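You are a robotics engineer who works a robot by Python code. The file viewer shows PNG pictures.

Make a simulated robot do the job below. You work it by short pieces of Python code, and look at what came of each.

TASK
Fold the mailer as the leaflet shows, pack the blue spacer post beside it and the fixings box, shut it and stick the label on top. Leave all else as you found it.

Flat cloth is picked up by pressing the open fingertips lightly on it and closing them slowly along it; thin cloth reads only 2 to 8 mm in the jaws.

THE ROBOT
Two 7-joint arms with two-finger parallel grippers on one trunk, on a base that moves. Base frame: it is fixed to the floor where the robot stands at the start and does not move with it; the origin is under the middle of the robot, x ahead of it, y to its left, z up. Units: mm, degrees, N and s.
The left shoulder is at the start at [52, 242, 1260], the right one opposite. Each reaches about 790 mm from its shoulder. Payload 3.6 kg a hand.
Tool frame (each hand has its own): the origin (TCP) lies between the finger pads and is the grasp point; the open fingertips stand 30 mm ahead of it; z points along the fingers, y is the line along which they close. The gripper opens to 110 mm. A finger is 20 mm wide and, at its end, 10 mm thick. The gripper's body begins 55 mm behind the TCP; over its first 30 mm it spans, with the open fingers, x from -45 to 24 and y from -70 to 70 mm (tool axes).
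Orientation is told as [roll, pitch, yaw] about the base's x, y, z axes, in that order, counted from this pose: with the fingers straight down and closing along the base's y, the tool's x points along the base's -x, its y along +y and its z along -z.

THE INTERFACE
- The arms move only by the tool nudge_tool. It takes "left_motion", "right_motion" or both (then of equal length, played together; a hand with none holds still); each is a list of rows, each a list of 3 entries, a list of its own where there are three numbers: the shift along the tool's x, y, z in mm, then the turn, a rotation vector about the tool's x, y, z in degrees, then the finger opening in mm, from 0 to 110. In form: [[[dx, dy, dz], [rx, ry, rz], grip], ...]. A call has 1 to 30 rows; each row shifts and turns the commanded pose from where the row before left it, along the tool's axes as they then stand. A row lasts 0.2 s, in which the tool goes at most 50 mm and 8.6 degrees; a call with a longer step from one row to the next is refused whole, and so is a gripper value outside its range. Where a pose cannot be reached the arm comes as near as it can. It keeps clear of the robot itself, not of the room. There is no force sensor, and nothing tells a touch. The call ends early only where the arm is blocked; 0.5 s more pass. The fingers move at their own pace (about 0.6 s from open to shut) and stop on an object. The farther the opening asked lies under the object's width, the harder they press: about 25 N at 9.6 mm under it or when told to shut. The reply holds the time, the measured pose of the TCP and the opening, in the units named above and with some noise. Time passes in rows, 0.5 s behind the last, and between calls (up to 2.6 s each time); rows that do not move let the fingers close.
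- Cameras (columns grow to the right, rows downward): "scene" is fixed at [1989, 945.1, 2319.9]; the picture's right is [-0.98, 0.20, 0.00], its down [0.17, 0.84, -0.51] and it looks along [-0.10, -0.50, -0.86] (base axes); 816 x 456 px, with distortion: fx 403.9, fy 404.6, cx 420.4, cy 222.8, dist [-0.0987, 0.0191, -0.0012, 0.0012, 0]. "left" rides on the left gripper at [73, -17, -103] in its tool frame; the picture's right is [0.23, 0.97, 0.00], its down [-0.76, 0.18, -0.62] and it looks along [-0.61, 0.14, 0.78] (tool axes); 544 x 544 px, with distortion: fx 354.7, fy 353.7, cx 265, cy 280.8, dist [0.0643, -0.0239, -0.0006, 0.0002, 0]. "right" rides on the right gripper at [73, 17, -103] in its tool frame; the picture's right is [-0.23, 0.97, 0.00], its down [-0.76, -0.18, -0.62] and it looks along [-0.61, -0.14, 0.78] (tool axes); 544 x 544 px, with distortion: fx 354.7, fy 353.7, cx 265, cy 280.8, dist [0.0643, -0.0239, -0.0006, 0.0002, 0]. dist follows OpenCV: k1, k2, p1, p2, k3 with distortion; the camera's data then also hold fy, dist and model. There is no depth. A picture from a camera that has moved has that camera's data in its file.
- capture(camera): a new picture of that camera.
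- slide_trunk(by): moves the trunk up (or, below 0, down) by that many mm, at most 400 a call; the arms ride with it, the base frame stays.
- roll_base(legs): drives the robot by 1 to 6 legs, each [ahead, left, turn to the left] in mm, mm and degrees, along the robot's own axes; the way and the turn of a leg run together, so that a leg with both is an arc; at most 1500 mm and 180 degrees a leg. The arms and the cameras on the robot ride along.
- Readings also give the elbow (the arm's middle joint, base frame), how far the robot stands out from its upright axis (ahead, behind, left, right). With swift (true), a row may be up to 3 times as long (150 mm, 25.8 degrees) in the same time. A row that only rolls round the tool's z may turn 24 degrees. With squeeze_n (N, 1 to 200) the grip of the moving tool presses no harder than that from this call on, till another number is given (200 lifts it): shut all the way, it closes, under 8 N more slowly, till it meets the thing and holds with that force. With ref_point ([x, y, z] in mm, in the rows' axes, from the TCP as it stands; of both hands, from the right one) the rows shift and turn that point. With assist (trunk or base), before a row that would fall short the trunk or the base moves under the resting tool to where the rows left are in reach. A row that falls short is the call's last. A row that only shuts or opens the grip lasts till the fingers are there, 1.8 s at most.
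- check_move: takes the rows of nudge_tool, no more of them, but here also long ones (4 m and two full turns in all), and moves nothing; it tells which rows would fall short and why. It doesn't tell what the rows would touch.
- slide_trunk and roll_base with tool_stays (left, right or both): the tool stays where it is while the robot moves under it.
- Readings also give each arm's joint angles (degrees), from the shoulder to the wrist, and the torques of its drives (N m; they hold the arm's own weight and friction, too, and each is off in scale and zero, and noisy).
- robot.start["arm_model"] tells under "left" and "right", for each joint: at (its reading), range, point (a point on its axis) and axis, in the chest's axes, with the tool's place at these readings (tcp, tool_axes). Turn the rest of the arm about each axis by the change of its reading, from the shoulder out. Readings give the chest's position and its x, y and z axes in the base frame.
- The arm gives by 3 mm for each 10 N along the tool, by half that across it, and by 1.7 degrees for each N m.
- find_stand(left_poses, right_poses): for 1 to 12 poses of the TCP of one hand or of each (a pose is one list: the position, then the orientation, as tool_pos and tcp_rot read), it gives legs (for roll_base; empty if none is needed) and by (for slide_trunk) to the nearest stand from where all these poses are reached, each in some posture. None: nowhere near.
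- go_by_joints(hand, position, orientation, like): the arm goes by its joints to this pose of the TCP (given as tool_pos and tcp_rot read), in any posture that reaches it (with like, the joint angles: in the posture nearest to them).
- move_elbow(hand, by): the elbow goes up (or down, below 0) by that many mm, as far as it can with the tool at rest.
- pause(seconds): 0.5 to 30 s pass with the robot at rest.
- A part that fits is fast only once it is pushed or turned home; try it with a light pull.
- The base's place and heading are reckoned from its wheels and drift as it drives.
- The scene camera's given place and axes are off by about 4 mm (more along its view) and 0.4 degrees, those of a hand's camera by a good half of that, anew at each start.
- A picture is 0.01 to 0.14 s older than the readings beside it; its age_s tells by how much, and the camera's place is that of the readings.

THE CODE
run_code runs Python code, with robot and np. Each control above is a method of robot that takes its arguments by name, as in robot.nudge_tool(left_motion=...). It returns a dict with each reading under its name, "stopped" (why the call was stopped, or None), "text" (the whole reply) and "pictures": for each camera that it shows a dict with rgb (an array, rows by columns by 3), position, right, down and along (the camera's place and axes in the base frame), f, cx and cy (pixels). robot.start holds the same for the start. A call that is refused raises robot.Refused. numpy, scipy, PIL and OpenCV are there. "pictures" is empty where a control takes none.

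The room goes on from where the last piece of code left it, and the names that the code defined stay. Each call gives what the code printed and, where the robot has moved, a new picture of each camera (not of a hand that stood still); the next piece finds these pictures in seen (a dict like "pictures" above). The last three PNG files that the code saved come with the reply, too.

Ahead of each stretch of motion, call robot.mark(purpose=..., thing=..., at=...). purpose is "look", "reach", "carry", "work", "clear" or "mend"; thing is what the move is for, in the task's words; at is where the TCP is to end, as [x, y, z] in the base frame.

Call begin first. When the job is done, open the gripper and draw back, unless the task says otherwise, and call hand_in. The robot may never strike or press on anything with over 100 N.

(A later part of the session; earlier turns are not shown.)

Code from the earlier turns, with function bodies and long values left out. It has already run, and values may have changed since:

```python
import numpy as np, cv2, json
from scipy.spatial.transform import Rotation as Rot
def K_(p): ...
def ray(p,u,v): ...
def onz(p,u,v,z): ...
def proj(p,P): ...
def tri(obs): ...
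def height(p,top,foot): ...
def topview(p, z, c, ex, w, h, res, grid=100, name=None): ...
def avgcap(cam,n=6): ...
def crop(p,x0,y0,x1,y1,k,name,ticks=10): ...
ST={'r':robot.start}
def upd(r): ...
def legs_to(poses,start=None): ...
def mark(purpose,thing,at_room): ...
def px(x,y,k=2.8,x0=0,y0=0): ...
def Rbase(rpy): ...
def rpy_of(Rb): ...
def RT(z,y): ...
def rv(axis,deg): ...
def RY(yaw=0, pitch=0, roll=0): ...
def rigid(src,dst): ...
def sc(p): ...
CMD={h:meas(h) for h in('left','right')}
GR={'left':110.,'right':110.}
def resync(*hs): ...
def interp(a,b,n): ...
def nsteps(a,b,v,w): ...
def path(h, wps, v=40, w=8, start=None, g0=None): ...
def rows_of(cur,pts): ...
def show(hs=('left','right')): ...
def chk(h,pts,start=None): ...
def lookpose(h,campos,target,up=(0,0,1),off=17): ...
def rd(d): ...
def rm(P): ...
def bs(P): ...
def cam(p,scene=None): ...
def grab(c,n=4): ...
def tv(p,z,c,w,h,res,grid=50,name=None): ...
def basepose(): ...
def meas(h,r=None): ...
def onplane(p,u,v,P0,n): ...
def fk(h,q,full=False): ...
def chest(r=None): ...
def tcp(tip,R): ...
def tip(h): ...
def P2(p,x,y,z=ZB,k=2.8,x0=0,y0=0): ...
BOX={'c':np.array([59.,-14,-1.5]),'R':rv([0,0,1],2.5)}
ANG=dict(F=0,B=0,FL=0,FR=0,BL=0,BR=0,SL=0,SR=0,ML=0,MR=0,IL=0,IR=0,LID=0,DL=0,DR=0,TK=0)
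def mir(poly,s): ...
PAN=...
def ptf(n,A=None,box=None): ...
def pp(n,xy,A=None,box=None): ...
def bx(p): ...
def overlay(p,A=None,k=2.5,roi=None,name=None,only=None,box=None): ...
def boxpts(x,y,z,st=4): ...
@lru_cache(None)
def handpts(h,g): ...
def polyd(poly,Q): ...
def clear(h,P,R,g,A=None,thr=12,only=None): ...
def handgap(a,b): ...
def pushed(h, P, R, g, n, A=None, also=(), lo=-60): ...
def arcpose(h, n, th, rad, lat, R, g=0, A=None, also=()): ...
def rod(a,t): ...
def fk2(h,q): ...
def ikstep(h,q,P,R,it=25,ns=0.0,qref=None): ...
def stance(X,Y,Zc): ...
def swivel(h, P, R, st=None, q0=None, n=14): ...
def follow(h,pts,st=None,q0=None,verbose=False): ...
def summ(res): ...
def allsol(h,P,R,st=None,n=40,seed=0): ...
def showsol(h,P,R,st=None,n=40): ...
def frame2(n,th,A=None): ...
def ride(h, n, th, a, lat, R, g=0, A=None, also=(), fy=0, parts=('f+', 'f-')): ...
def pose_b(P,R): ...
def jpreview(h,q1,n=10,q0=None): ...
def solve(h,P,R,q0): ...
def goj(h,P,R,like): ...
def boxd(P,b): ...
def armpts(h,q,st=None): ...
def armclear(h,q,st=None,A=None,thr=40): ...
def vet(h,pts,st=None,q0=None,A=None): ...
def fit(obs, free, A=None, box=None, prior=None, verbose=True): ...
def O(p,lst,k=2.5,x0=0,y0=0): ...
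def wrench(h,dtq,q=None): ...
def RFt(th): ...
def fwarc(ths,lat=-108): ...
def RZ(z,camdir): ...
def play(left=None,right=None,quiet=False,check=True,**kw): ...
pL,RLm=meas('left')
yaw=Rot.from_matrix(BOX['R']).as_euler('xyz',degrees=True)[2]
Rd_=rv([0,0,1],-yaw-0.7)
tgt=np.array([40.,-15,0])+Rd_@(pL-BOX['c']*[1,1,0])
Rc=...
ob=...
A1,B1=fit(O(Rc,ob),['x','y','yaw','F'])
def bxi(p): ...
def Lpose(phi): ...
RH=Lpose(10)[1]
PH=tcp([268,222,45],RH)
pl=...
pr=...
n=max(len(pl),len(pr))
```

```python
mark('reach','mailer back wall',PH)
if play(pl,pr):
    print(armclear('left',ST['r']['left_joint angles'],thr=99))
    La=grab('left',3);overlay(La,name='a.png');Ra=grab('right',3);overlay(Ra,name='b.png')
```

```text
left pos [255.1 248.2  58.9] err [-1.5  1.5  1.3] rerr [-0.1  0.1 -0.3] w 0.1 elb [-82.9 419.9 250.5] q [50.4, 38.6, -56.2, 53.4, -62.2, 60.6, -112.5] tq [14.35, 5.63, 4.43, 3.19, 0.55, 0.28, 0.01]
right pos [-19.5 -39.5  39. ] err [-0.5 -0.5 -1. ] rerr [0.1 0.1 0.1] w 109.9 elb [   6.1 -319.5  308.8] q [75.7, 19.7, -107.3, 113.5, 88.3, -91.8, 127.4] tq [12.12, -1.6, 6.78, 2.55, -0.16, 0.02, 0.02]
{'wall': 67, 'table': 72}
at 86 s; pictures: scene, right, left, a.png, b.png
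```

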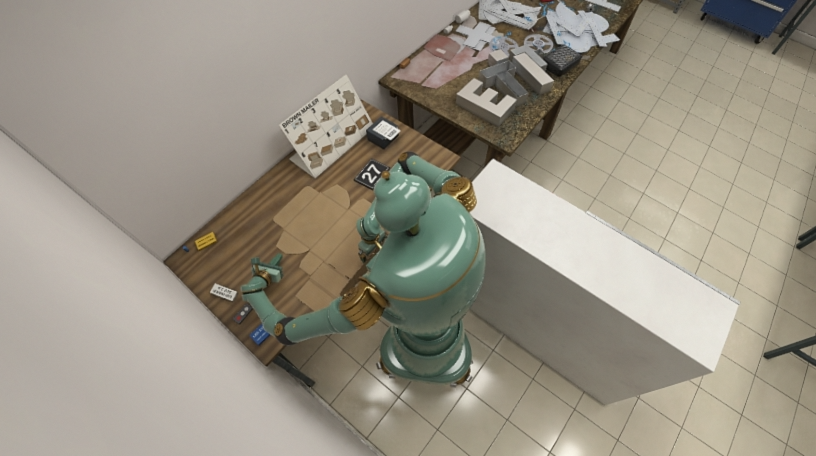

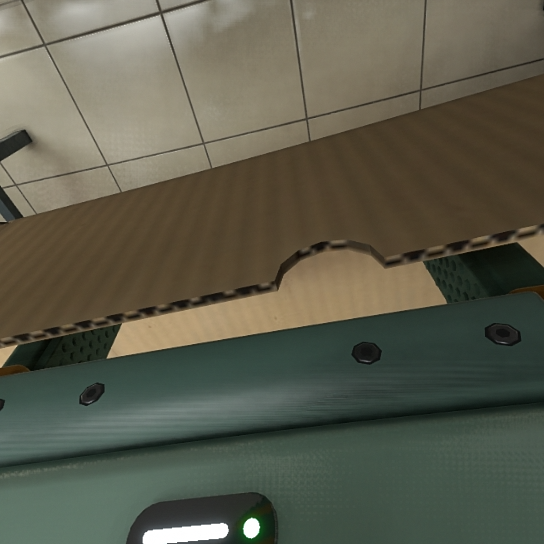

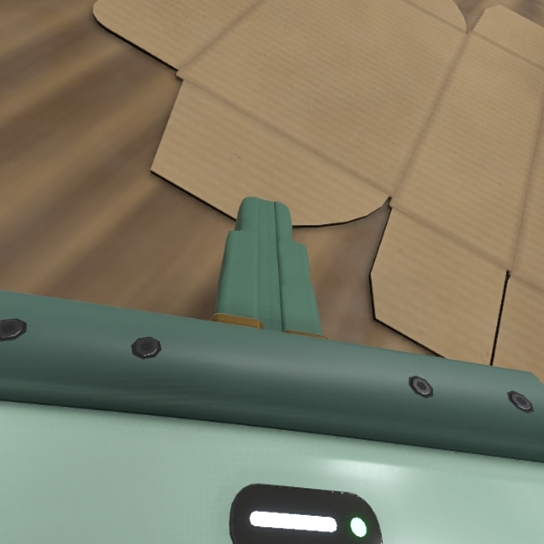

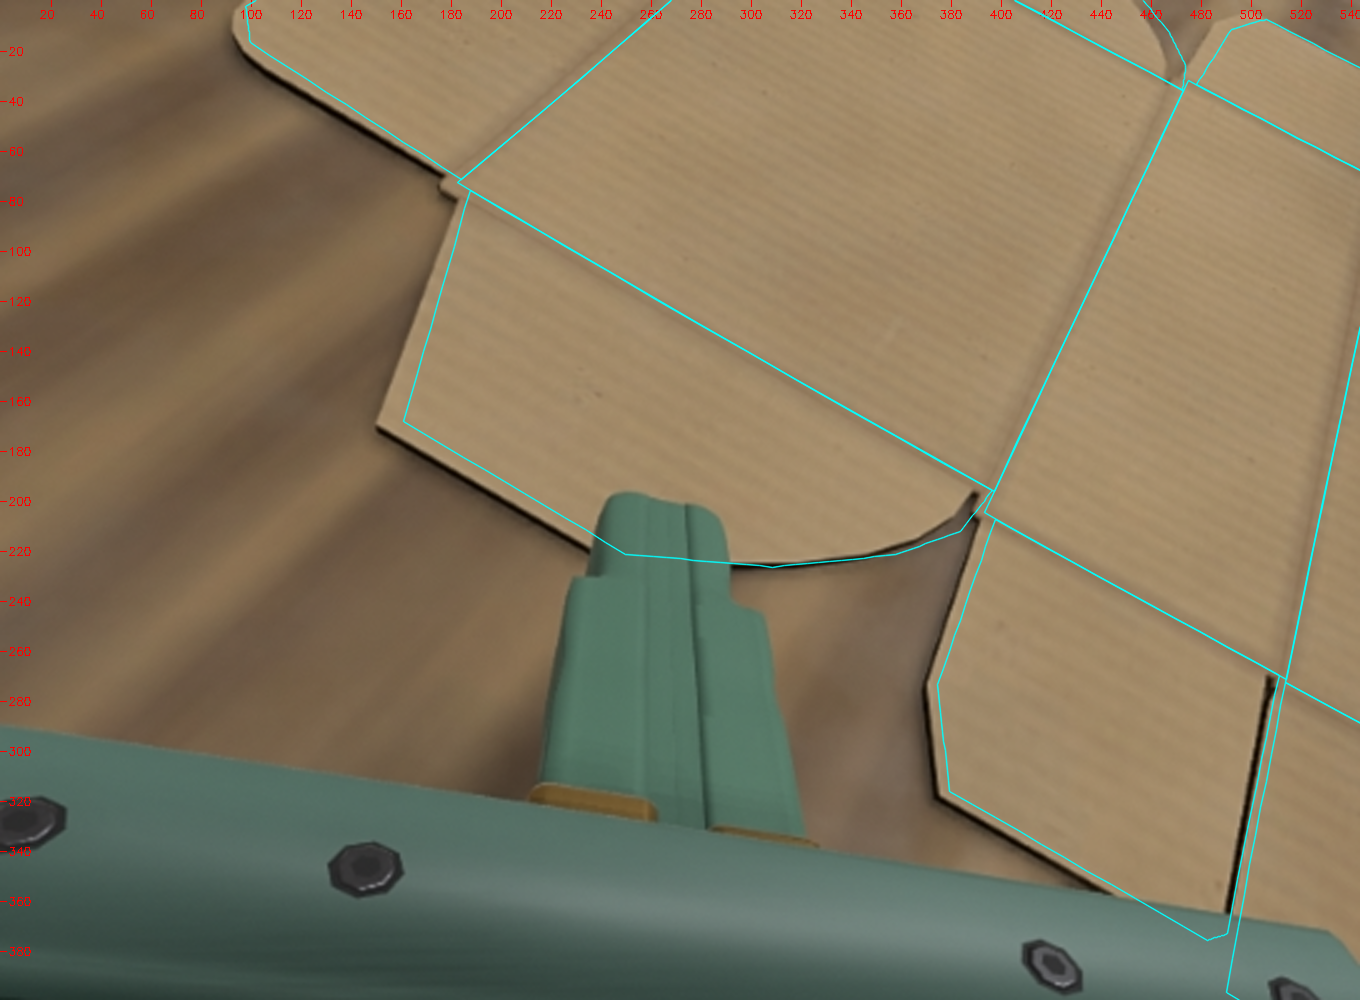

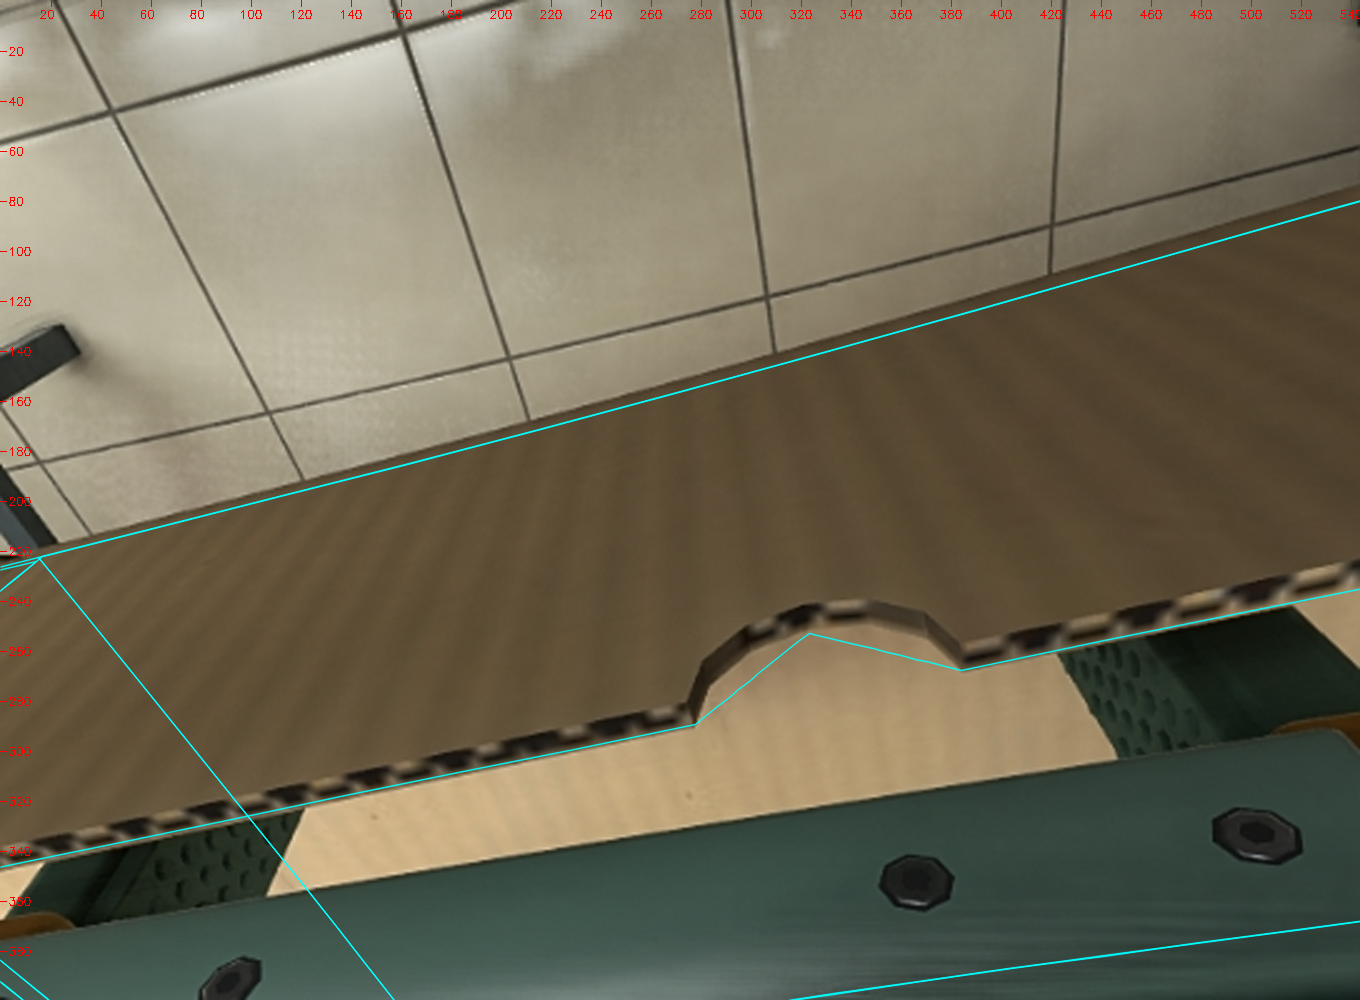

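```python
EDGE=np.array([-2.5,0,-3.0])
def tiltpose(al,pre):
    Rt=rv([0,1,0],-al);P=np.array([-19,-39,30.3-pre]);return EDGE+Rt@(P-EDGE),Rt@RY(0),110
pr=[tiltpose(0,-4),tiltpose(0,0)]+[tiltpose(a,min(4,a*0.6)) for a in np.arange(2.5,22.6,2.5)]
print(vet('right',pr))
mark('work','mailer',pr[-1][0])
if play(right=pr):
    Rt=rv([0,1,0],-22.5);BT={'c':EDGE+Rt@(BOX['c']-EDGE),'R':Rt@BOX['R']}
    La=grab('left',3);overlay(La,dict(ANG,B=-8,LID=-4),box=BT,name='a.png')
```

```text
maxerr 0.0 margin 22 (j7) elbY -316..-301 elbZ 273..305 qend [  69.   16. -116.  120.   62. -106.  150.] {}
right pos [-30.9 -38.6  19.2] err [-2.   0.4  1.4] rerr [ 0.   0.2 -0.2] w 109.9 elb [  -6.2 -299.   278.3] q [70.2, 16.0, -116.1, 120.3, 63.3, -106.1, 151.5] tq [10.88, -0.74, 5.33, 1.83, -0.88, -0.17, -0.05]
at 88 s; pictures: scene, right, a.png
```

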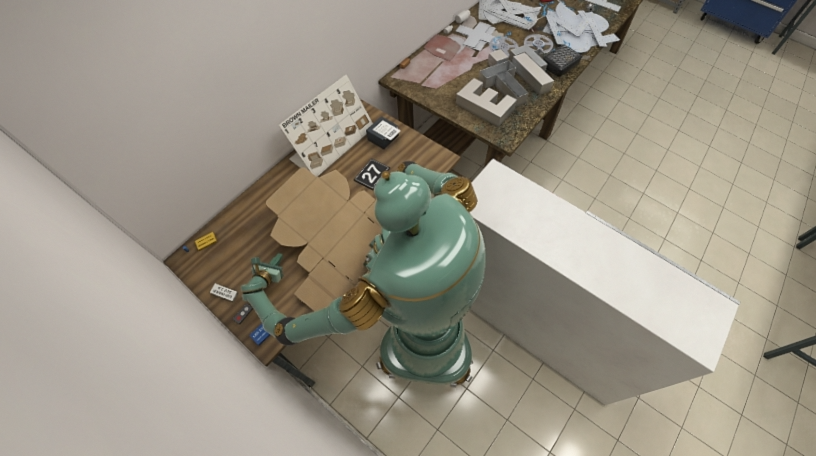

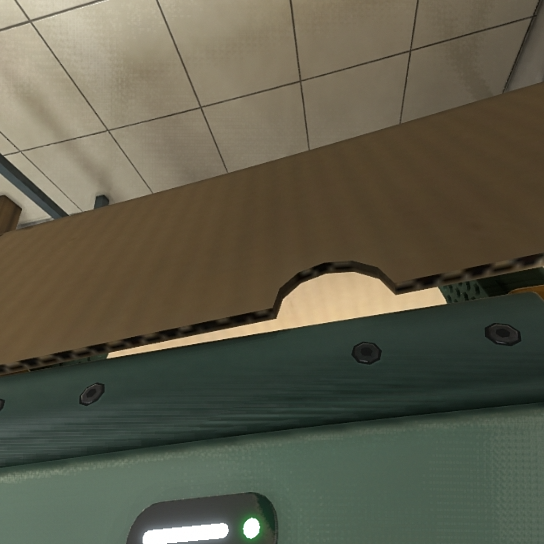

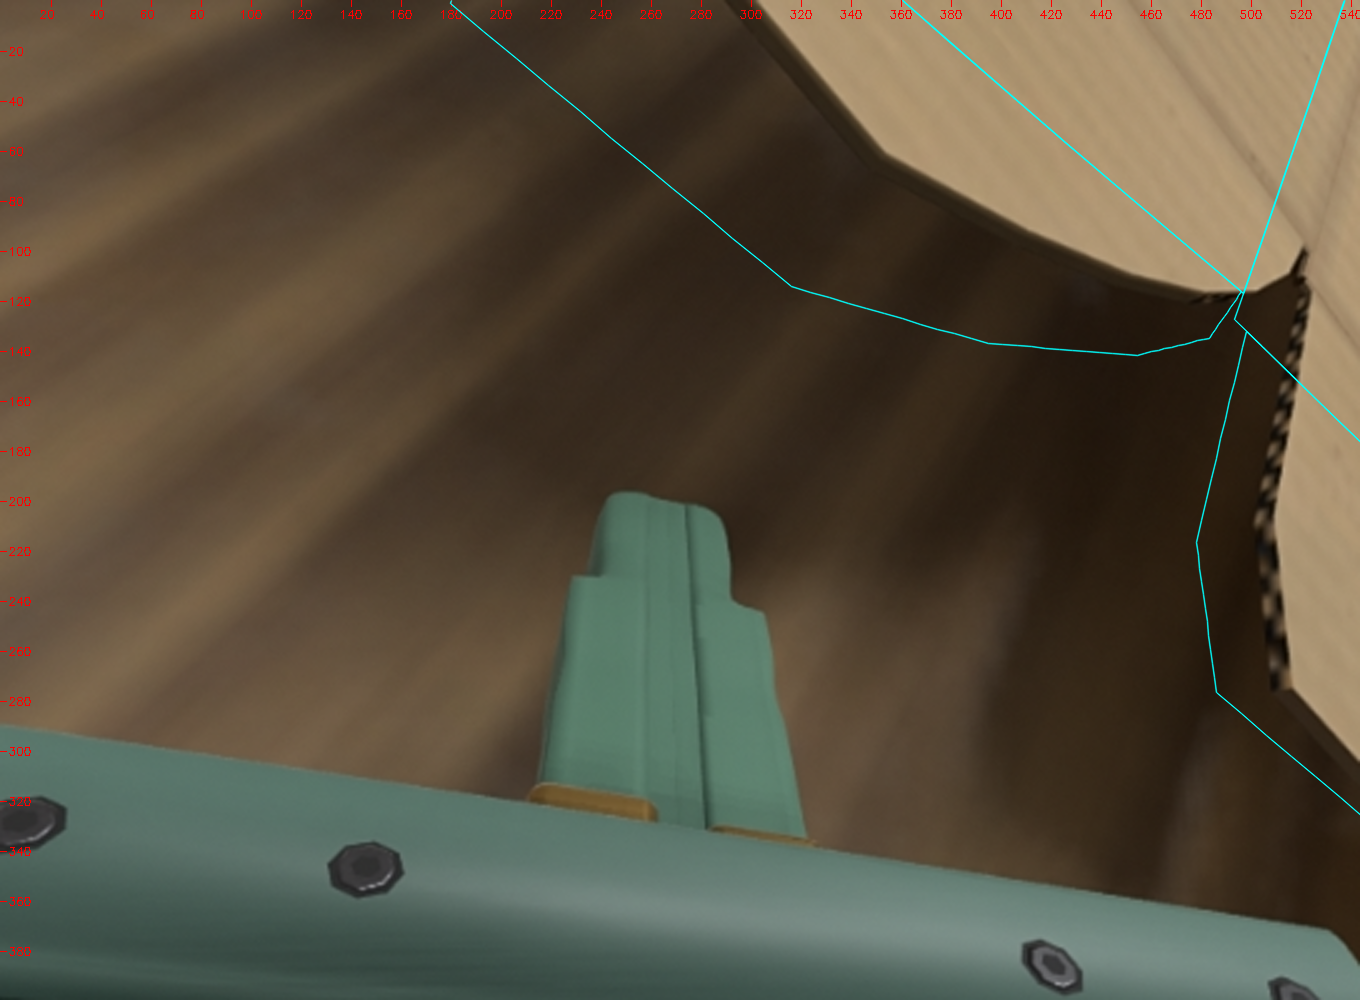

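```python
def shiftlid():
    PAN['B']=('floor',(87,0),(0,-1,0),[(87,-130),(176,-130),(176,130),(87,130)])
    PAN['LID']=('B',(176,0),(0,-1,0),[(176,-122),(347,-122),(347,122),(176,122)])
    PAN['TK']=('LID',(347,0),(0,-1,0),[(347,-119),(418,-117),(429,-105),(429,105),(418,117),(347,119)])
    for s,n in((1,'L'),(-1,'R')): PAN['D'+n]=('LID',(0,122*s),(s,0,0),mir([(177,122),(180,138),(192,158),(216,181),(248,200),(310,200),(342,122)],s))
shiftlid()
A1,B1=fit(O(La,[('DL',(248,200,1),(882,152)),('LID',(176,122,1),(1306,247)),('BL',(167.3,187,1),(1273,520)),('BL',(155.5,211,1),(1290,688))]),['B','LID','x','y'],dict(ANG,B=-3,LID=-1),BT)
print(pp('DL',[(248,200),(248,160),(310,200)],A1,B1),pp('BL',[(155.5,211)],A1,B1),B1['c'])
BOXflat={'c':BOX['c'].copy(),'R':BOX['R'].copy()}
BOX.update(B1)
for t in ([268,222,45],[268,180,52],[270,150,60],[270,150,72],[270,150,80]):
    print(t,clear('left',tcp(t,RH),RH,0,A1,thr=20))
BOX.update(BOXflat)
for f in (20,30,40): print(f,Lpose(f)[0]+30*Lpose(f)[1][:,2])
```

```text
{'B': 0.2, 'LID': -3.3, 'x': 40.7, 'y': -13.9} res [0.1 2.4 0.2 1.1]
[[264.4 194.7 104.9]
 [265.7 154.7 105.4]
 [322.9 196.8 125.5]] [[177.4 202.4  72.8]] [ 40.7 -13.9  15.9]
[268, 222, 45] {}
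[268, 180, 52] {}
[270, 150, 60] {'f+:DL': 5.9, 'f-:DL': 8.8, 'body:BL': 5.3}
[270, 150, 72] {'f+:DL': -1.0, 'f-:DL': -0.6, 'body:BL': 8.1}
[270, 150, 80] {'f+:DL': -0.9, 'f-:DL': -0.9, 'body:BL': 10.5}
20 [278.  153.7  53.5]
30 [265.7 152.2  78.9]
40 [249.3 150.6 101.7]
at 88 s; pictures: none, as the robot has not moved
```

```python
resync('left')
pl=path('left',[(tcp([270,182,52],RH),RH,0),(tcp([272,151,60],RH),RH,0)],v=20)
RP=RY(2,25)
def edgepose(xb,yb,z,R,side=10):
    # tip's front edge at box (xb,yb), height z
    e=bx([xb,yb,0]);e[2]=z;return tcp(e-side*R[:,0],R)
pr1=[tiltpose(a,p) for a,p in((20,3),(17,2),(14,0),(13,-6))]
pr2=path('right',[(edgepose(-40,-5,22,RY(1,19)),RY(1,19),110),(edgepose(-10,15,20,RP),RP,110),(edgepose(-10,15,3,RP),RP,110,7),(edgepose(-10,15,-6,RP),RP,110,3.5)],start=pr1[-1][:2],v=18)
print(vet('right',pr1+pr2),vet('left',pl))
for al,ps in((14,pr2[:4]),(0,pr2[3:])):
    Rt=rv([0,1,0],-al);BOX.update({'c':EDGE+Rt@(BOXflat['c']-EDGE),'R':Rt@BOXflat['R']});print([clear('right',*p,thr=8,only=['F','floor']) for p in ps]);BOX.update(BOXflat)
mark('reach','mailer back wall',pl[-1][0])
if play(pl):
    mark('work','mailer floor',pr2[-1][0])
    if play(right=pr1+pr2):
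        show(['left'])
        La=grab('left',3);overlay(La,dict(ANG,B=25,LID=5,DL=10),name='a.png');Ra=grab('right',3);overlay(Ra,dict(ANG,B=25),name='b.png')
```

```text
maxerr 0.0 margin 24 (j7) elbY -310..-275 elbZ 278..305 qend [  72.   12. -112.  109.   63.  -99.  140.] {} maxerr 0.0 margin 53 (j4) elbY 407..419 elbZ 245..248 qend [ 51.  36. -59.  62. -65.  49. -99.] {}
[{}, {}, {}, {}]
[{}, {}, {}, {}, {'f+:floor': 4.0, 'f+:table': 5.5, 'f-:floor': 4.0, 'f-:table': 5.5}, {'f+:floor': 1.0, 'f+:table': 2.5, 'f-:floor': 1.0, 'f-:table': 2.5}, {'f+:floor': -0.9, 'f+:table': -0.5, 'f-:floor': -0.9, 'f-:table': -0.5}, {'f+:floor': -0.8, 'f+:table': -3.5, 'f-:floor': -0.8, 'f-:table': -3.5}]
left pos [261.4 175.5  70.2] err [ 0.9 -0.2 -2.4] rerr [-0.2 -0.3  0.3] w 0.1 elb [-75.5 407.7 243.4] q [50.8, 35.6, -58.4, 62.5, -65.1, 48.6, -99.2] tq [14.54, 4.12, 5.16, 3.27, 0.54, 0.27, -0.05]
right pos [33.  -2.2 31.6] err [ 2.7 -0.1  6.2] rerr [ 0.  -0.5  0.2] w 109.9 elb [   8.3 -274.5  291.8] q [73.3, 11.6, -112.0, 109.7, 63.6, -99.5, 140.4] tq [4.99, -3.3, 1.87, 2.17, 1.21, 1.74, 0.22]
left pos [260.4 176.3  69. ] err [-0.1  0.6 -3.6] rerr [-0.2 -0.3  0.3] w 0.1 elb [-80.9 406.  245.2] q [50.6, 35.5, -58.3, 62.3, -65.1, 48.7, -99.5] tq [16.83, 3.92, 6.01, 4.49, 0.88, 0.37, 0.04]
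at 93 s; pictures: scene, right, left, a.png, b.png
```

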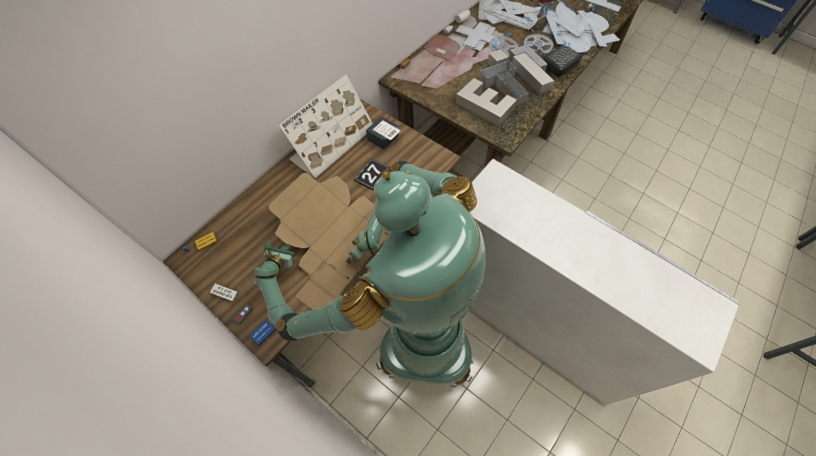

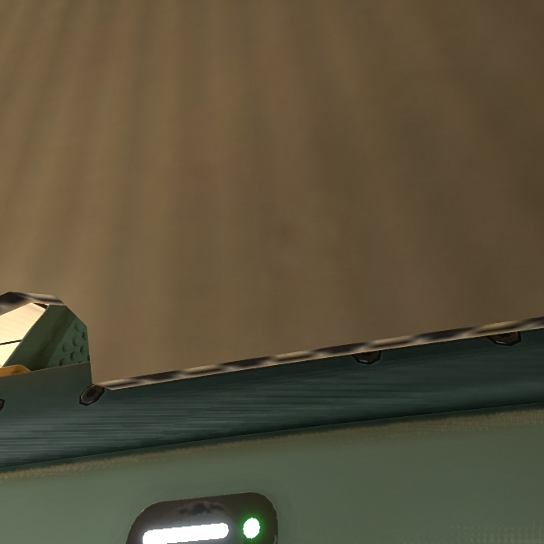

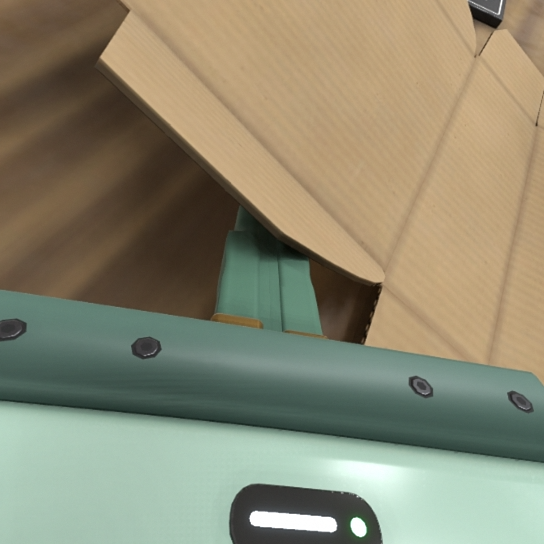

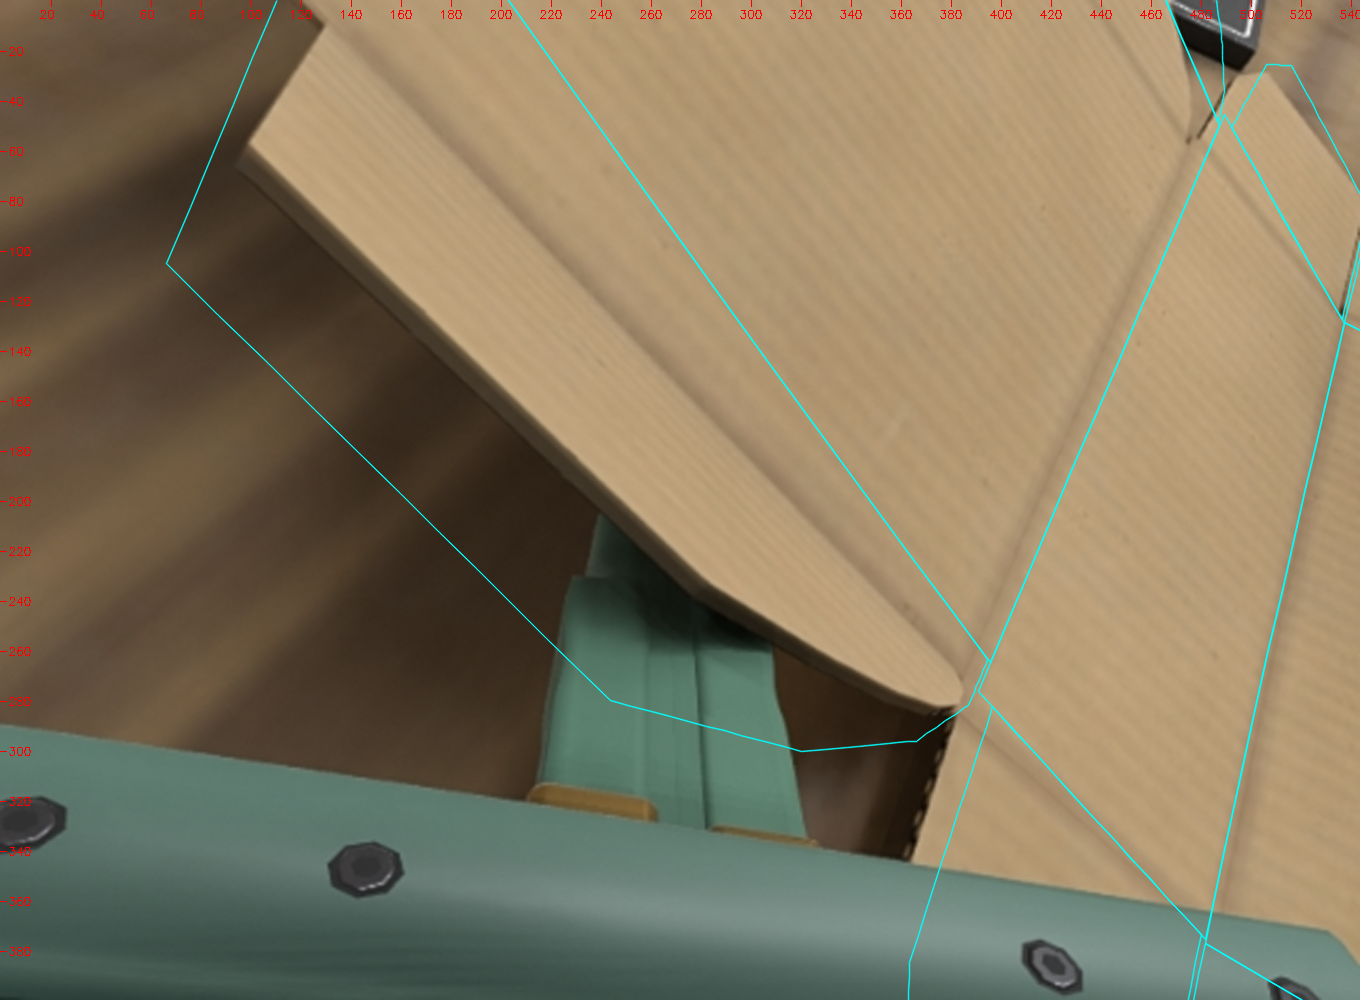

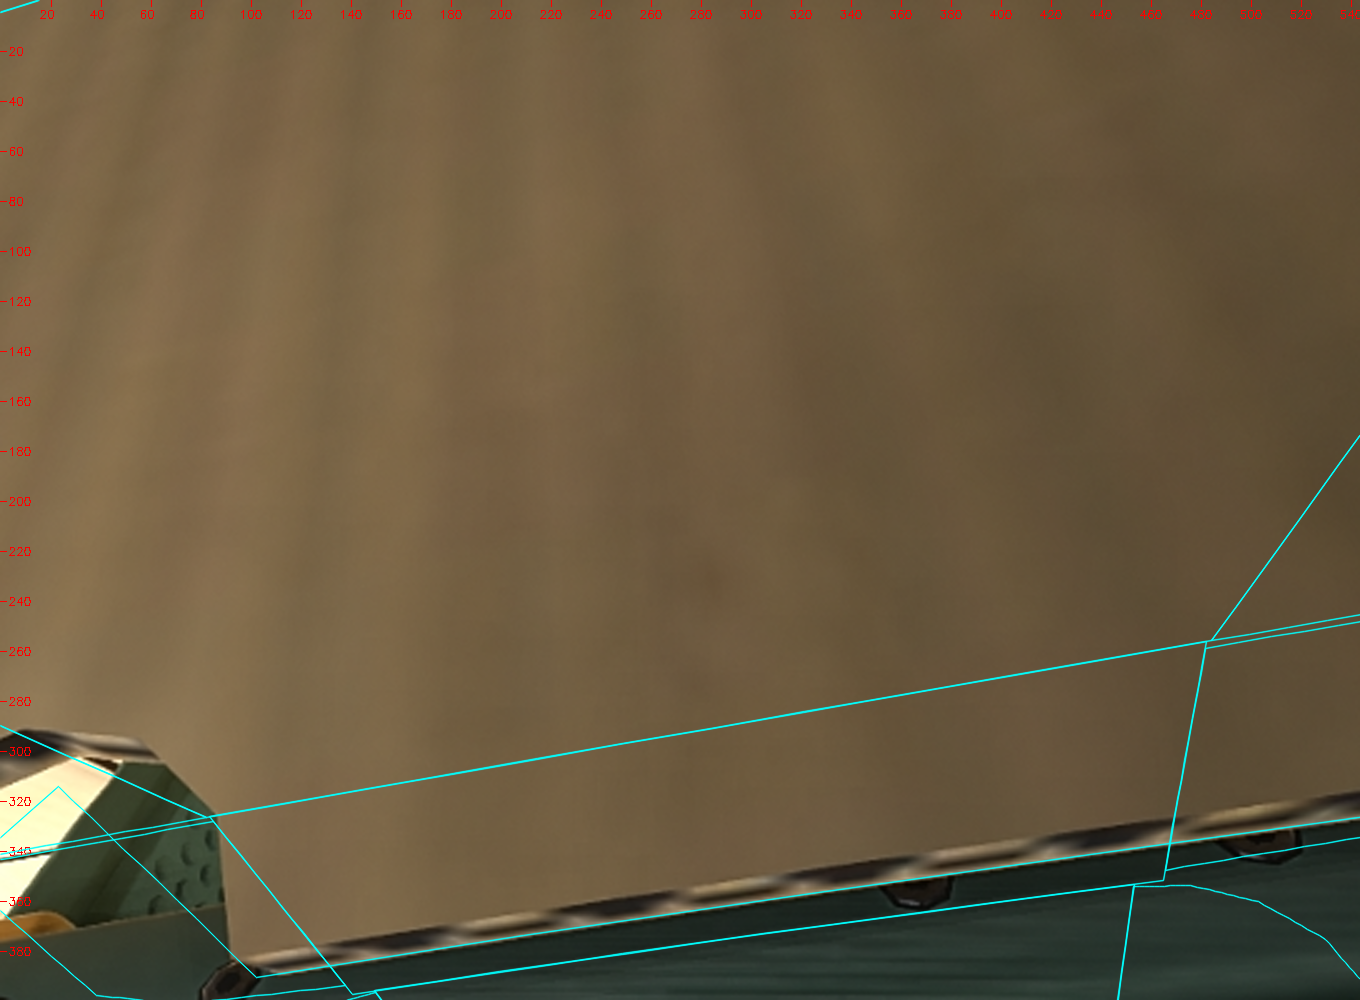

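```python
A1,B1=fit(O(La,[('DL',(248,200,1),(712,583)),('DL',(310,200,1),(248,143)),('DL',(342,122,1),(326,22)),('LID',(176,122,1),(962,700)),('LID',(176,-122,1),(1190,142)),('floor',(87,-130,1),(1342,318)),('floor',(87,131,1),(1228,915))][:6]),['B','LID','DL'],dict(ANG,B=17,LID=3,DL=30))
def Lpose(phi):
    rho=np.interp(phi,[0,55,70,95],[156,150,125,74]);Y=np.interp(phi,[20,45,66,95],[162,146,110,108])
    t=bx([87+rho*np.cos(np.radians(phi)),Y,rho*np.sin(np.radians(phi))+2])
    z=[np.interp(phi,[22,35,50,70,100,130],v) for v in([0.38,0.2,-0.1,-0.42,-0.46,-0.3],[-0.82,-0.95,-0.96,-0.86,-0.72,-0.62],[-0.42,-0.22,-0.2,-0.25,-0.5,-0.72])]
    cd=[np.interp(phi,[22,60,110],v) for v in([0,0.7,1],[0,0,0],[1,1,0.5])]
    R=RZ(z,cd);return tcp(t,R),R,0
def dense(h,pts,v=25,w=7.5): return path(h,[(p[0],p[1],p[2]) for p in pts],v=v,w=w)
for f in range(26,137,10):
    p=Lpose(f);th=f+np.interp(f,[26,70,100],[-6,-3,7]);A=dict(ANG,B=th,LID=np.interp(f,[26,70,90,120,136],[4,8,0,0,-18]),DL=np.interp(f,[26,60],[25,8]))
    print(f,(p[0]+30*p[1][:,2]).round(),round(th),clear('left',*p,A,thr=6),clear('right',*meas('right'),110,A,thr=10,only=['LID','TK','DR','DL','B']))
print(vet('left',dense('left',[Lpose(f) for f in range(26,137,5)])))
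```

```text
{'B': 17.7, 'LID': 4.4, 'DL': 35.9} res [ 5.1  0.6  8.9 11.1  3.1  2.2]
26 [263. 149.  67.] 20 {'f+:DL': -0.8, 'f-:DL': -1.0} {'f+:table': 2.7, 'f-:table': 2.7}
36 [249. 142.  89.] 31 {'f+:DL': -1.0, 'f-:DL': -1.0} {'f+:table': 2.7, 'f-:table': 2.7}
46 [231. 134. 109.] 41 {'f+:DL': -1.0, 'f-:DL': -1.0} {'f+:table': 2.7, 'f-:table': 2.7}
56 [210. 116. 123.] 52 {'f+:LID': 3.9, 'f+:DL': -1.0, 'f-:LID': 0.7, 'f-:DL': -1.0, 'body:DL': 2.7} {'f+:table': 2.7, 'f-:table': 2.7}
66 [181.  98. 120.] 63 {'f+:LID': -1.0, 'f+:DL': -1.0, 'f-:LID': -1.0, 'f-:DL': -1.0, 'body:DL': -0.8} {'f+:table': 2.7, 'f-:table': 2.7}
76 [155.  97. 109.] 75 {'f+:LID': -1.0, 'f+:DL': -1.0, 'f-:LID': -1.0, 'f-:DL': -0.7, 'body:DL': -1.0} {'f+:table': 2.7, 'f-:table': 2.7}
86 [134.  95.  92.] 88 {'f+:B': 0.2, 'f+:LID': -1.0, 'f+:DL': -0.8, 'f-:B': -0.7, 'f-:LID': -0.6, 'f-:DL': 1.0, 'body:DL': 1.1} {'f+:table': 2.7, 'f-:table': 2.7}
96 [120.  94.  74.] 102 {'f+:B': -1.0, 'f+:LID': 2.6, 'f+:DL': 3.6, 'f-:B': -0.5} {'f+:table': 2.7, 'f-:table': 2.7}
106 [107.  94.  71.] 113 {'f+:B': 0.1, 'f+:LID': 2.1, 'f-:B': 1.2} {'f+:table': 2.7, 'f-:table': 2.7}
116 [95. 93. 67.] 123 {'f+:B': 1.8, 'f+:LID': 2.9, 'f-:B': 1.0} {'f+:table': 2.7, 'f-:table': 2.7, 'body:LID': 0.5, 'wrist:LID': -0.6, 'wrist:TK': -0.8}
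126 [84. 93. 60.] 133 {'f+:B': 2.9, 'f+:LID': 5.0, 'f-:B': 0.8} {'f+:table': 2.7, 'f-:table': 2.7, 'body:LID': -0.9, 'wrist:LID': -0.9, 'wrist:TK': -0.4}
136 [74. 93. 51.] 143 {'f+:B': 4.2, 'f-:B': 0.9} {'f+:LID': 4.4, 'f+:table': 2.7, 'f-:LID': 4.1, 'f-:table': 2.7, 'body:LID': -0.9, 'wrist:LID': -0.8, 'wrist:TK': -0.4}
maxerr 0.0 margin 30 (j4) elbY 320..426 elbZ 244..300 qend [ 66.  41. -85.  90. -89.  73. -15.] {}
at 93 s; pictures: none, as the robot has not moved
```

```python
resync('left')
pl=dense('left',[Lpose(f) for f in range(27,73,3)],v=14)
mark('work','mailer back wall',pl[-1][0])
if play(pl):
    show(['right'])
    La=grab('left',3);overlay(La,dict(ANG,B=68,LID=6,DL=15),name='a.png');Sx=grab('scene',4);overlay(Sx,dict(ANG,B=68,LID=6,DL=15),k=6,roi=(240,140,420,320),name='b.png')
```

```text
left pos [177.3 121.5 126.8] err [-0.4 -1.6  3.7] rerr [-0.3 -0.  -0.1] w 0.1 elb [ -7.7 325.7 290.1] q [68.8, 20.3, -78.9, 34.8, -73.8, 116.5, -110.1] tq [17.2, 1.17, 3.79, 1.77, 0.84, 0.71, 0.0]
right pos [32.3 -2.3 31.2] err [ 2.  -0.2  5.8] rerr [ 0.1 -0.5 -0.1] w 109.9 elb [   7.5 -273.7  292.9] q [73.2, 11.5, -111.9, 109.6, 63.7, -99.6, 140.6] tq [6.19, -2.53, 2.14, 2.2, 0.99, 1.59, 0.04]
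at 97 s; pictures: scene, left, a.png, b.png
```

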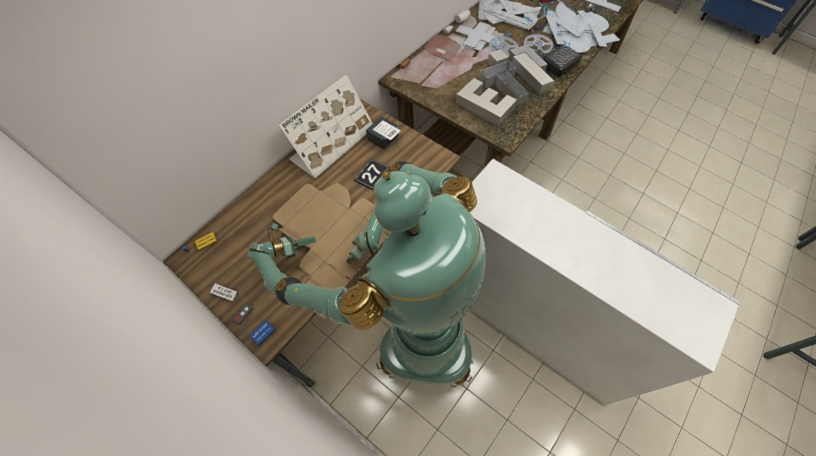

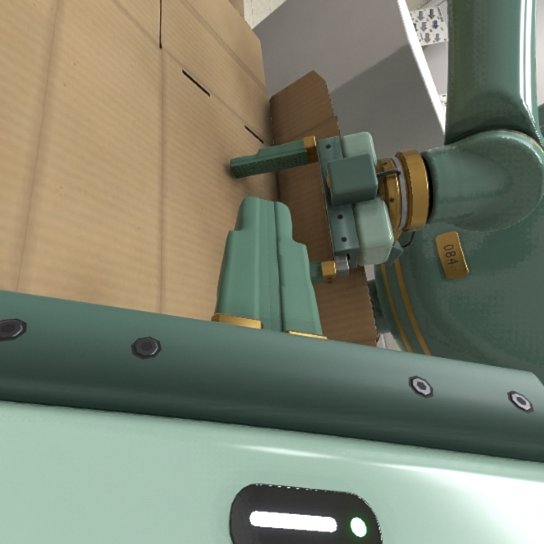

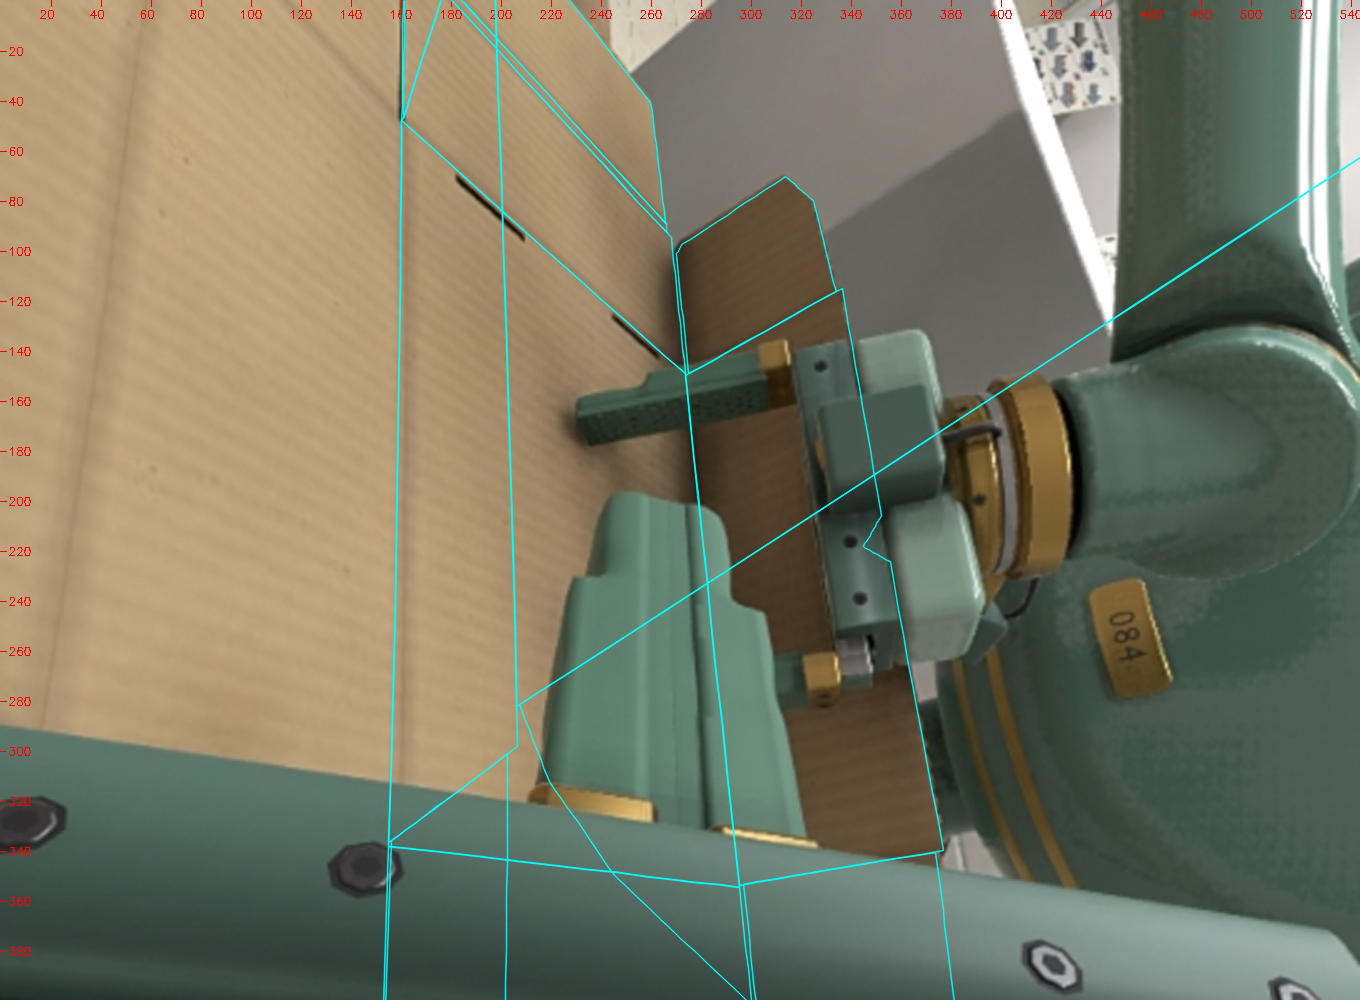

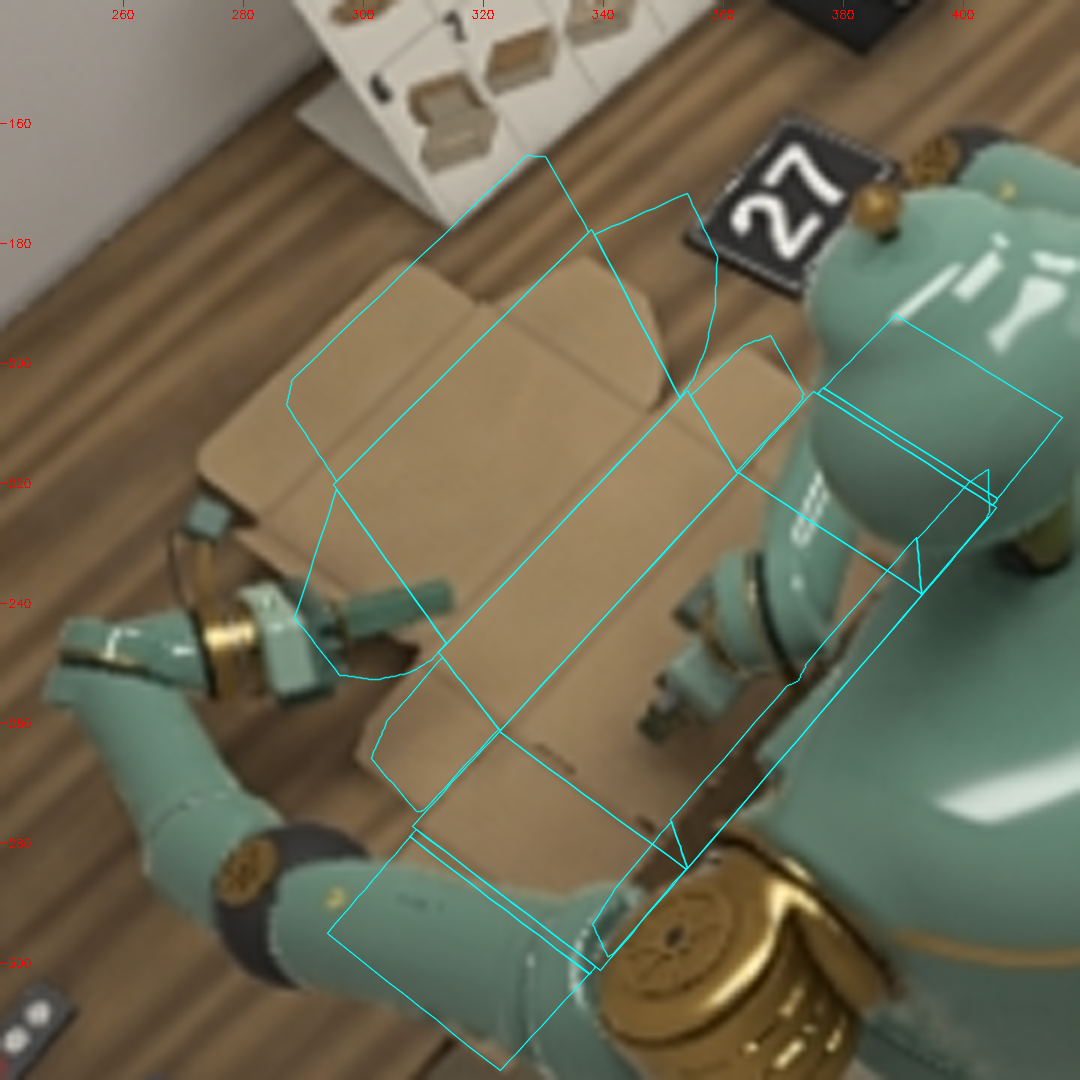

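```python
Sx=grab('scene',10);crop(Sx,250,175,350,275,11,'a.png')
A1,B1=fit(O(Sx,[('TK',(425,113,1),(198,462)),('TK',(425,-113,1),(402,258)),('DR',(310,-200,1),(586,257)),('DR',(248,-200,1),(648,300)),('LID',(347,-121,1),(488,302)),('BR',(155.5,-211,1),(745,347)),('BL',(155.5,211,1),(358,760))],6,240,140)+O(La,[('LID',(176,-122,1),(142,0))])[:0],['B','LID'],dict(ANG,B=15,LID=0))
overlay(La,dict(A1,DL=50),name='b.png');overlay(Sx,dict(A1,DL=50),k=11,roi=(250,175,350,275),name='c.png')
```

```text
{'B': 4.7, 'LID': -3.8} res [2.4 1.7 1.8 2.2 2.7 1.6 1.7]
at 97 s; pictures: a.png, b.png, c.png
```

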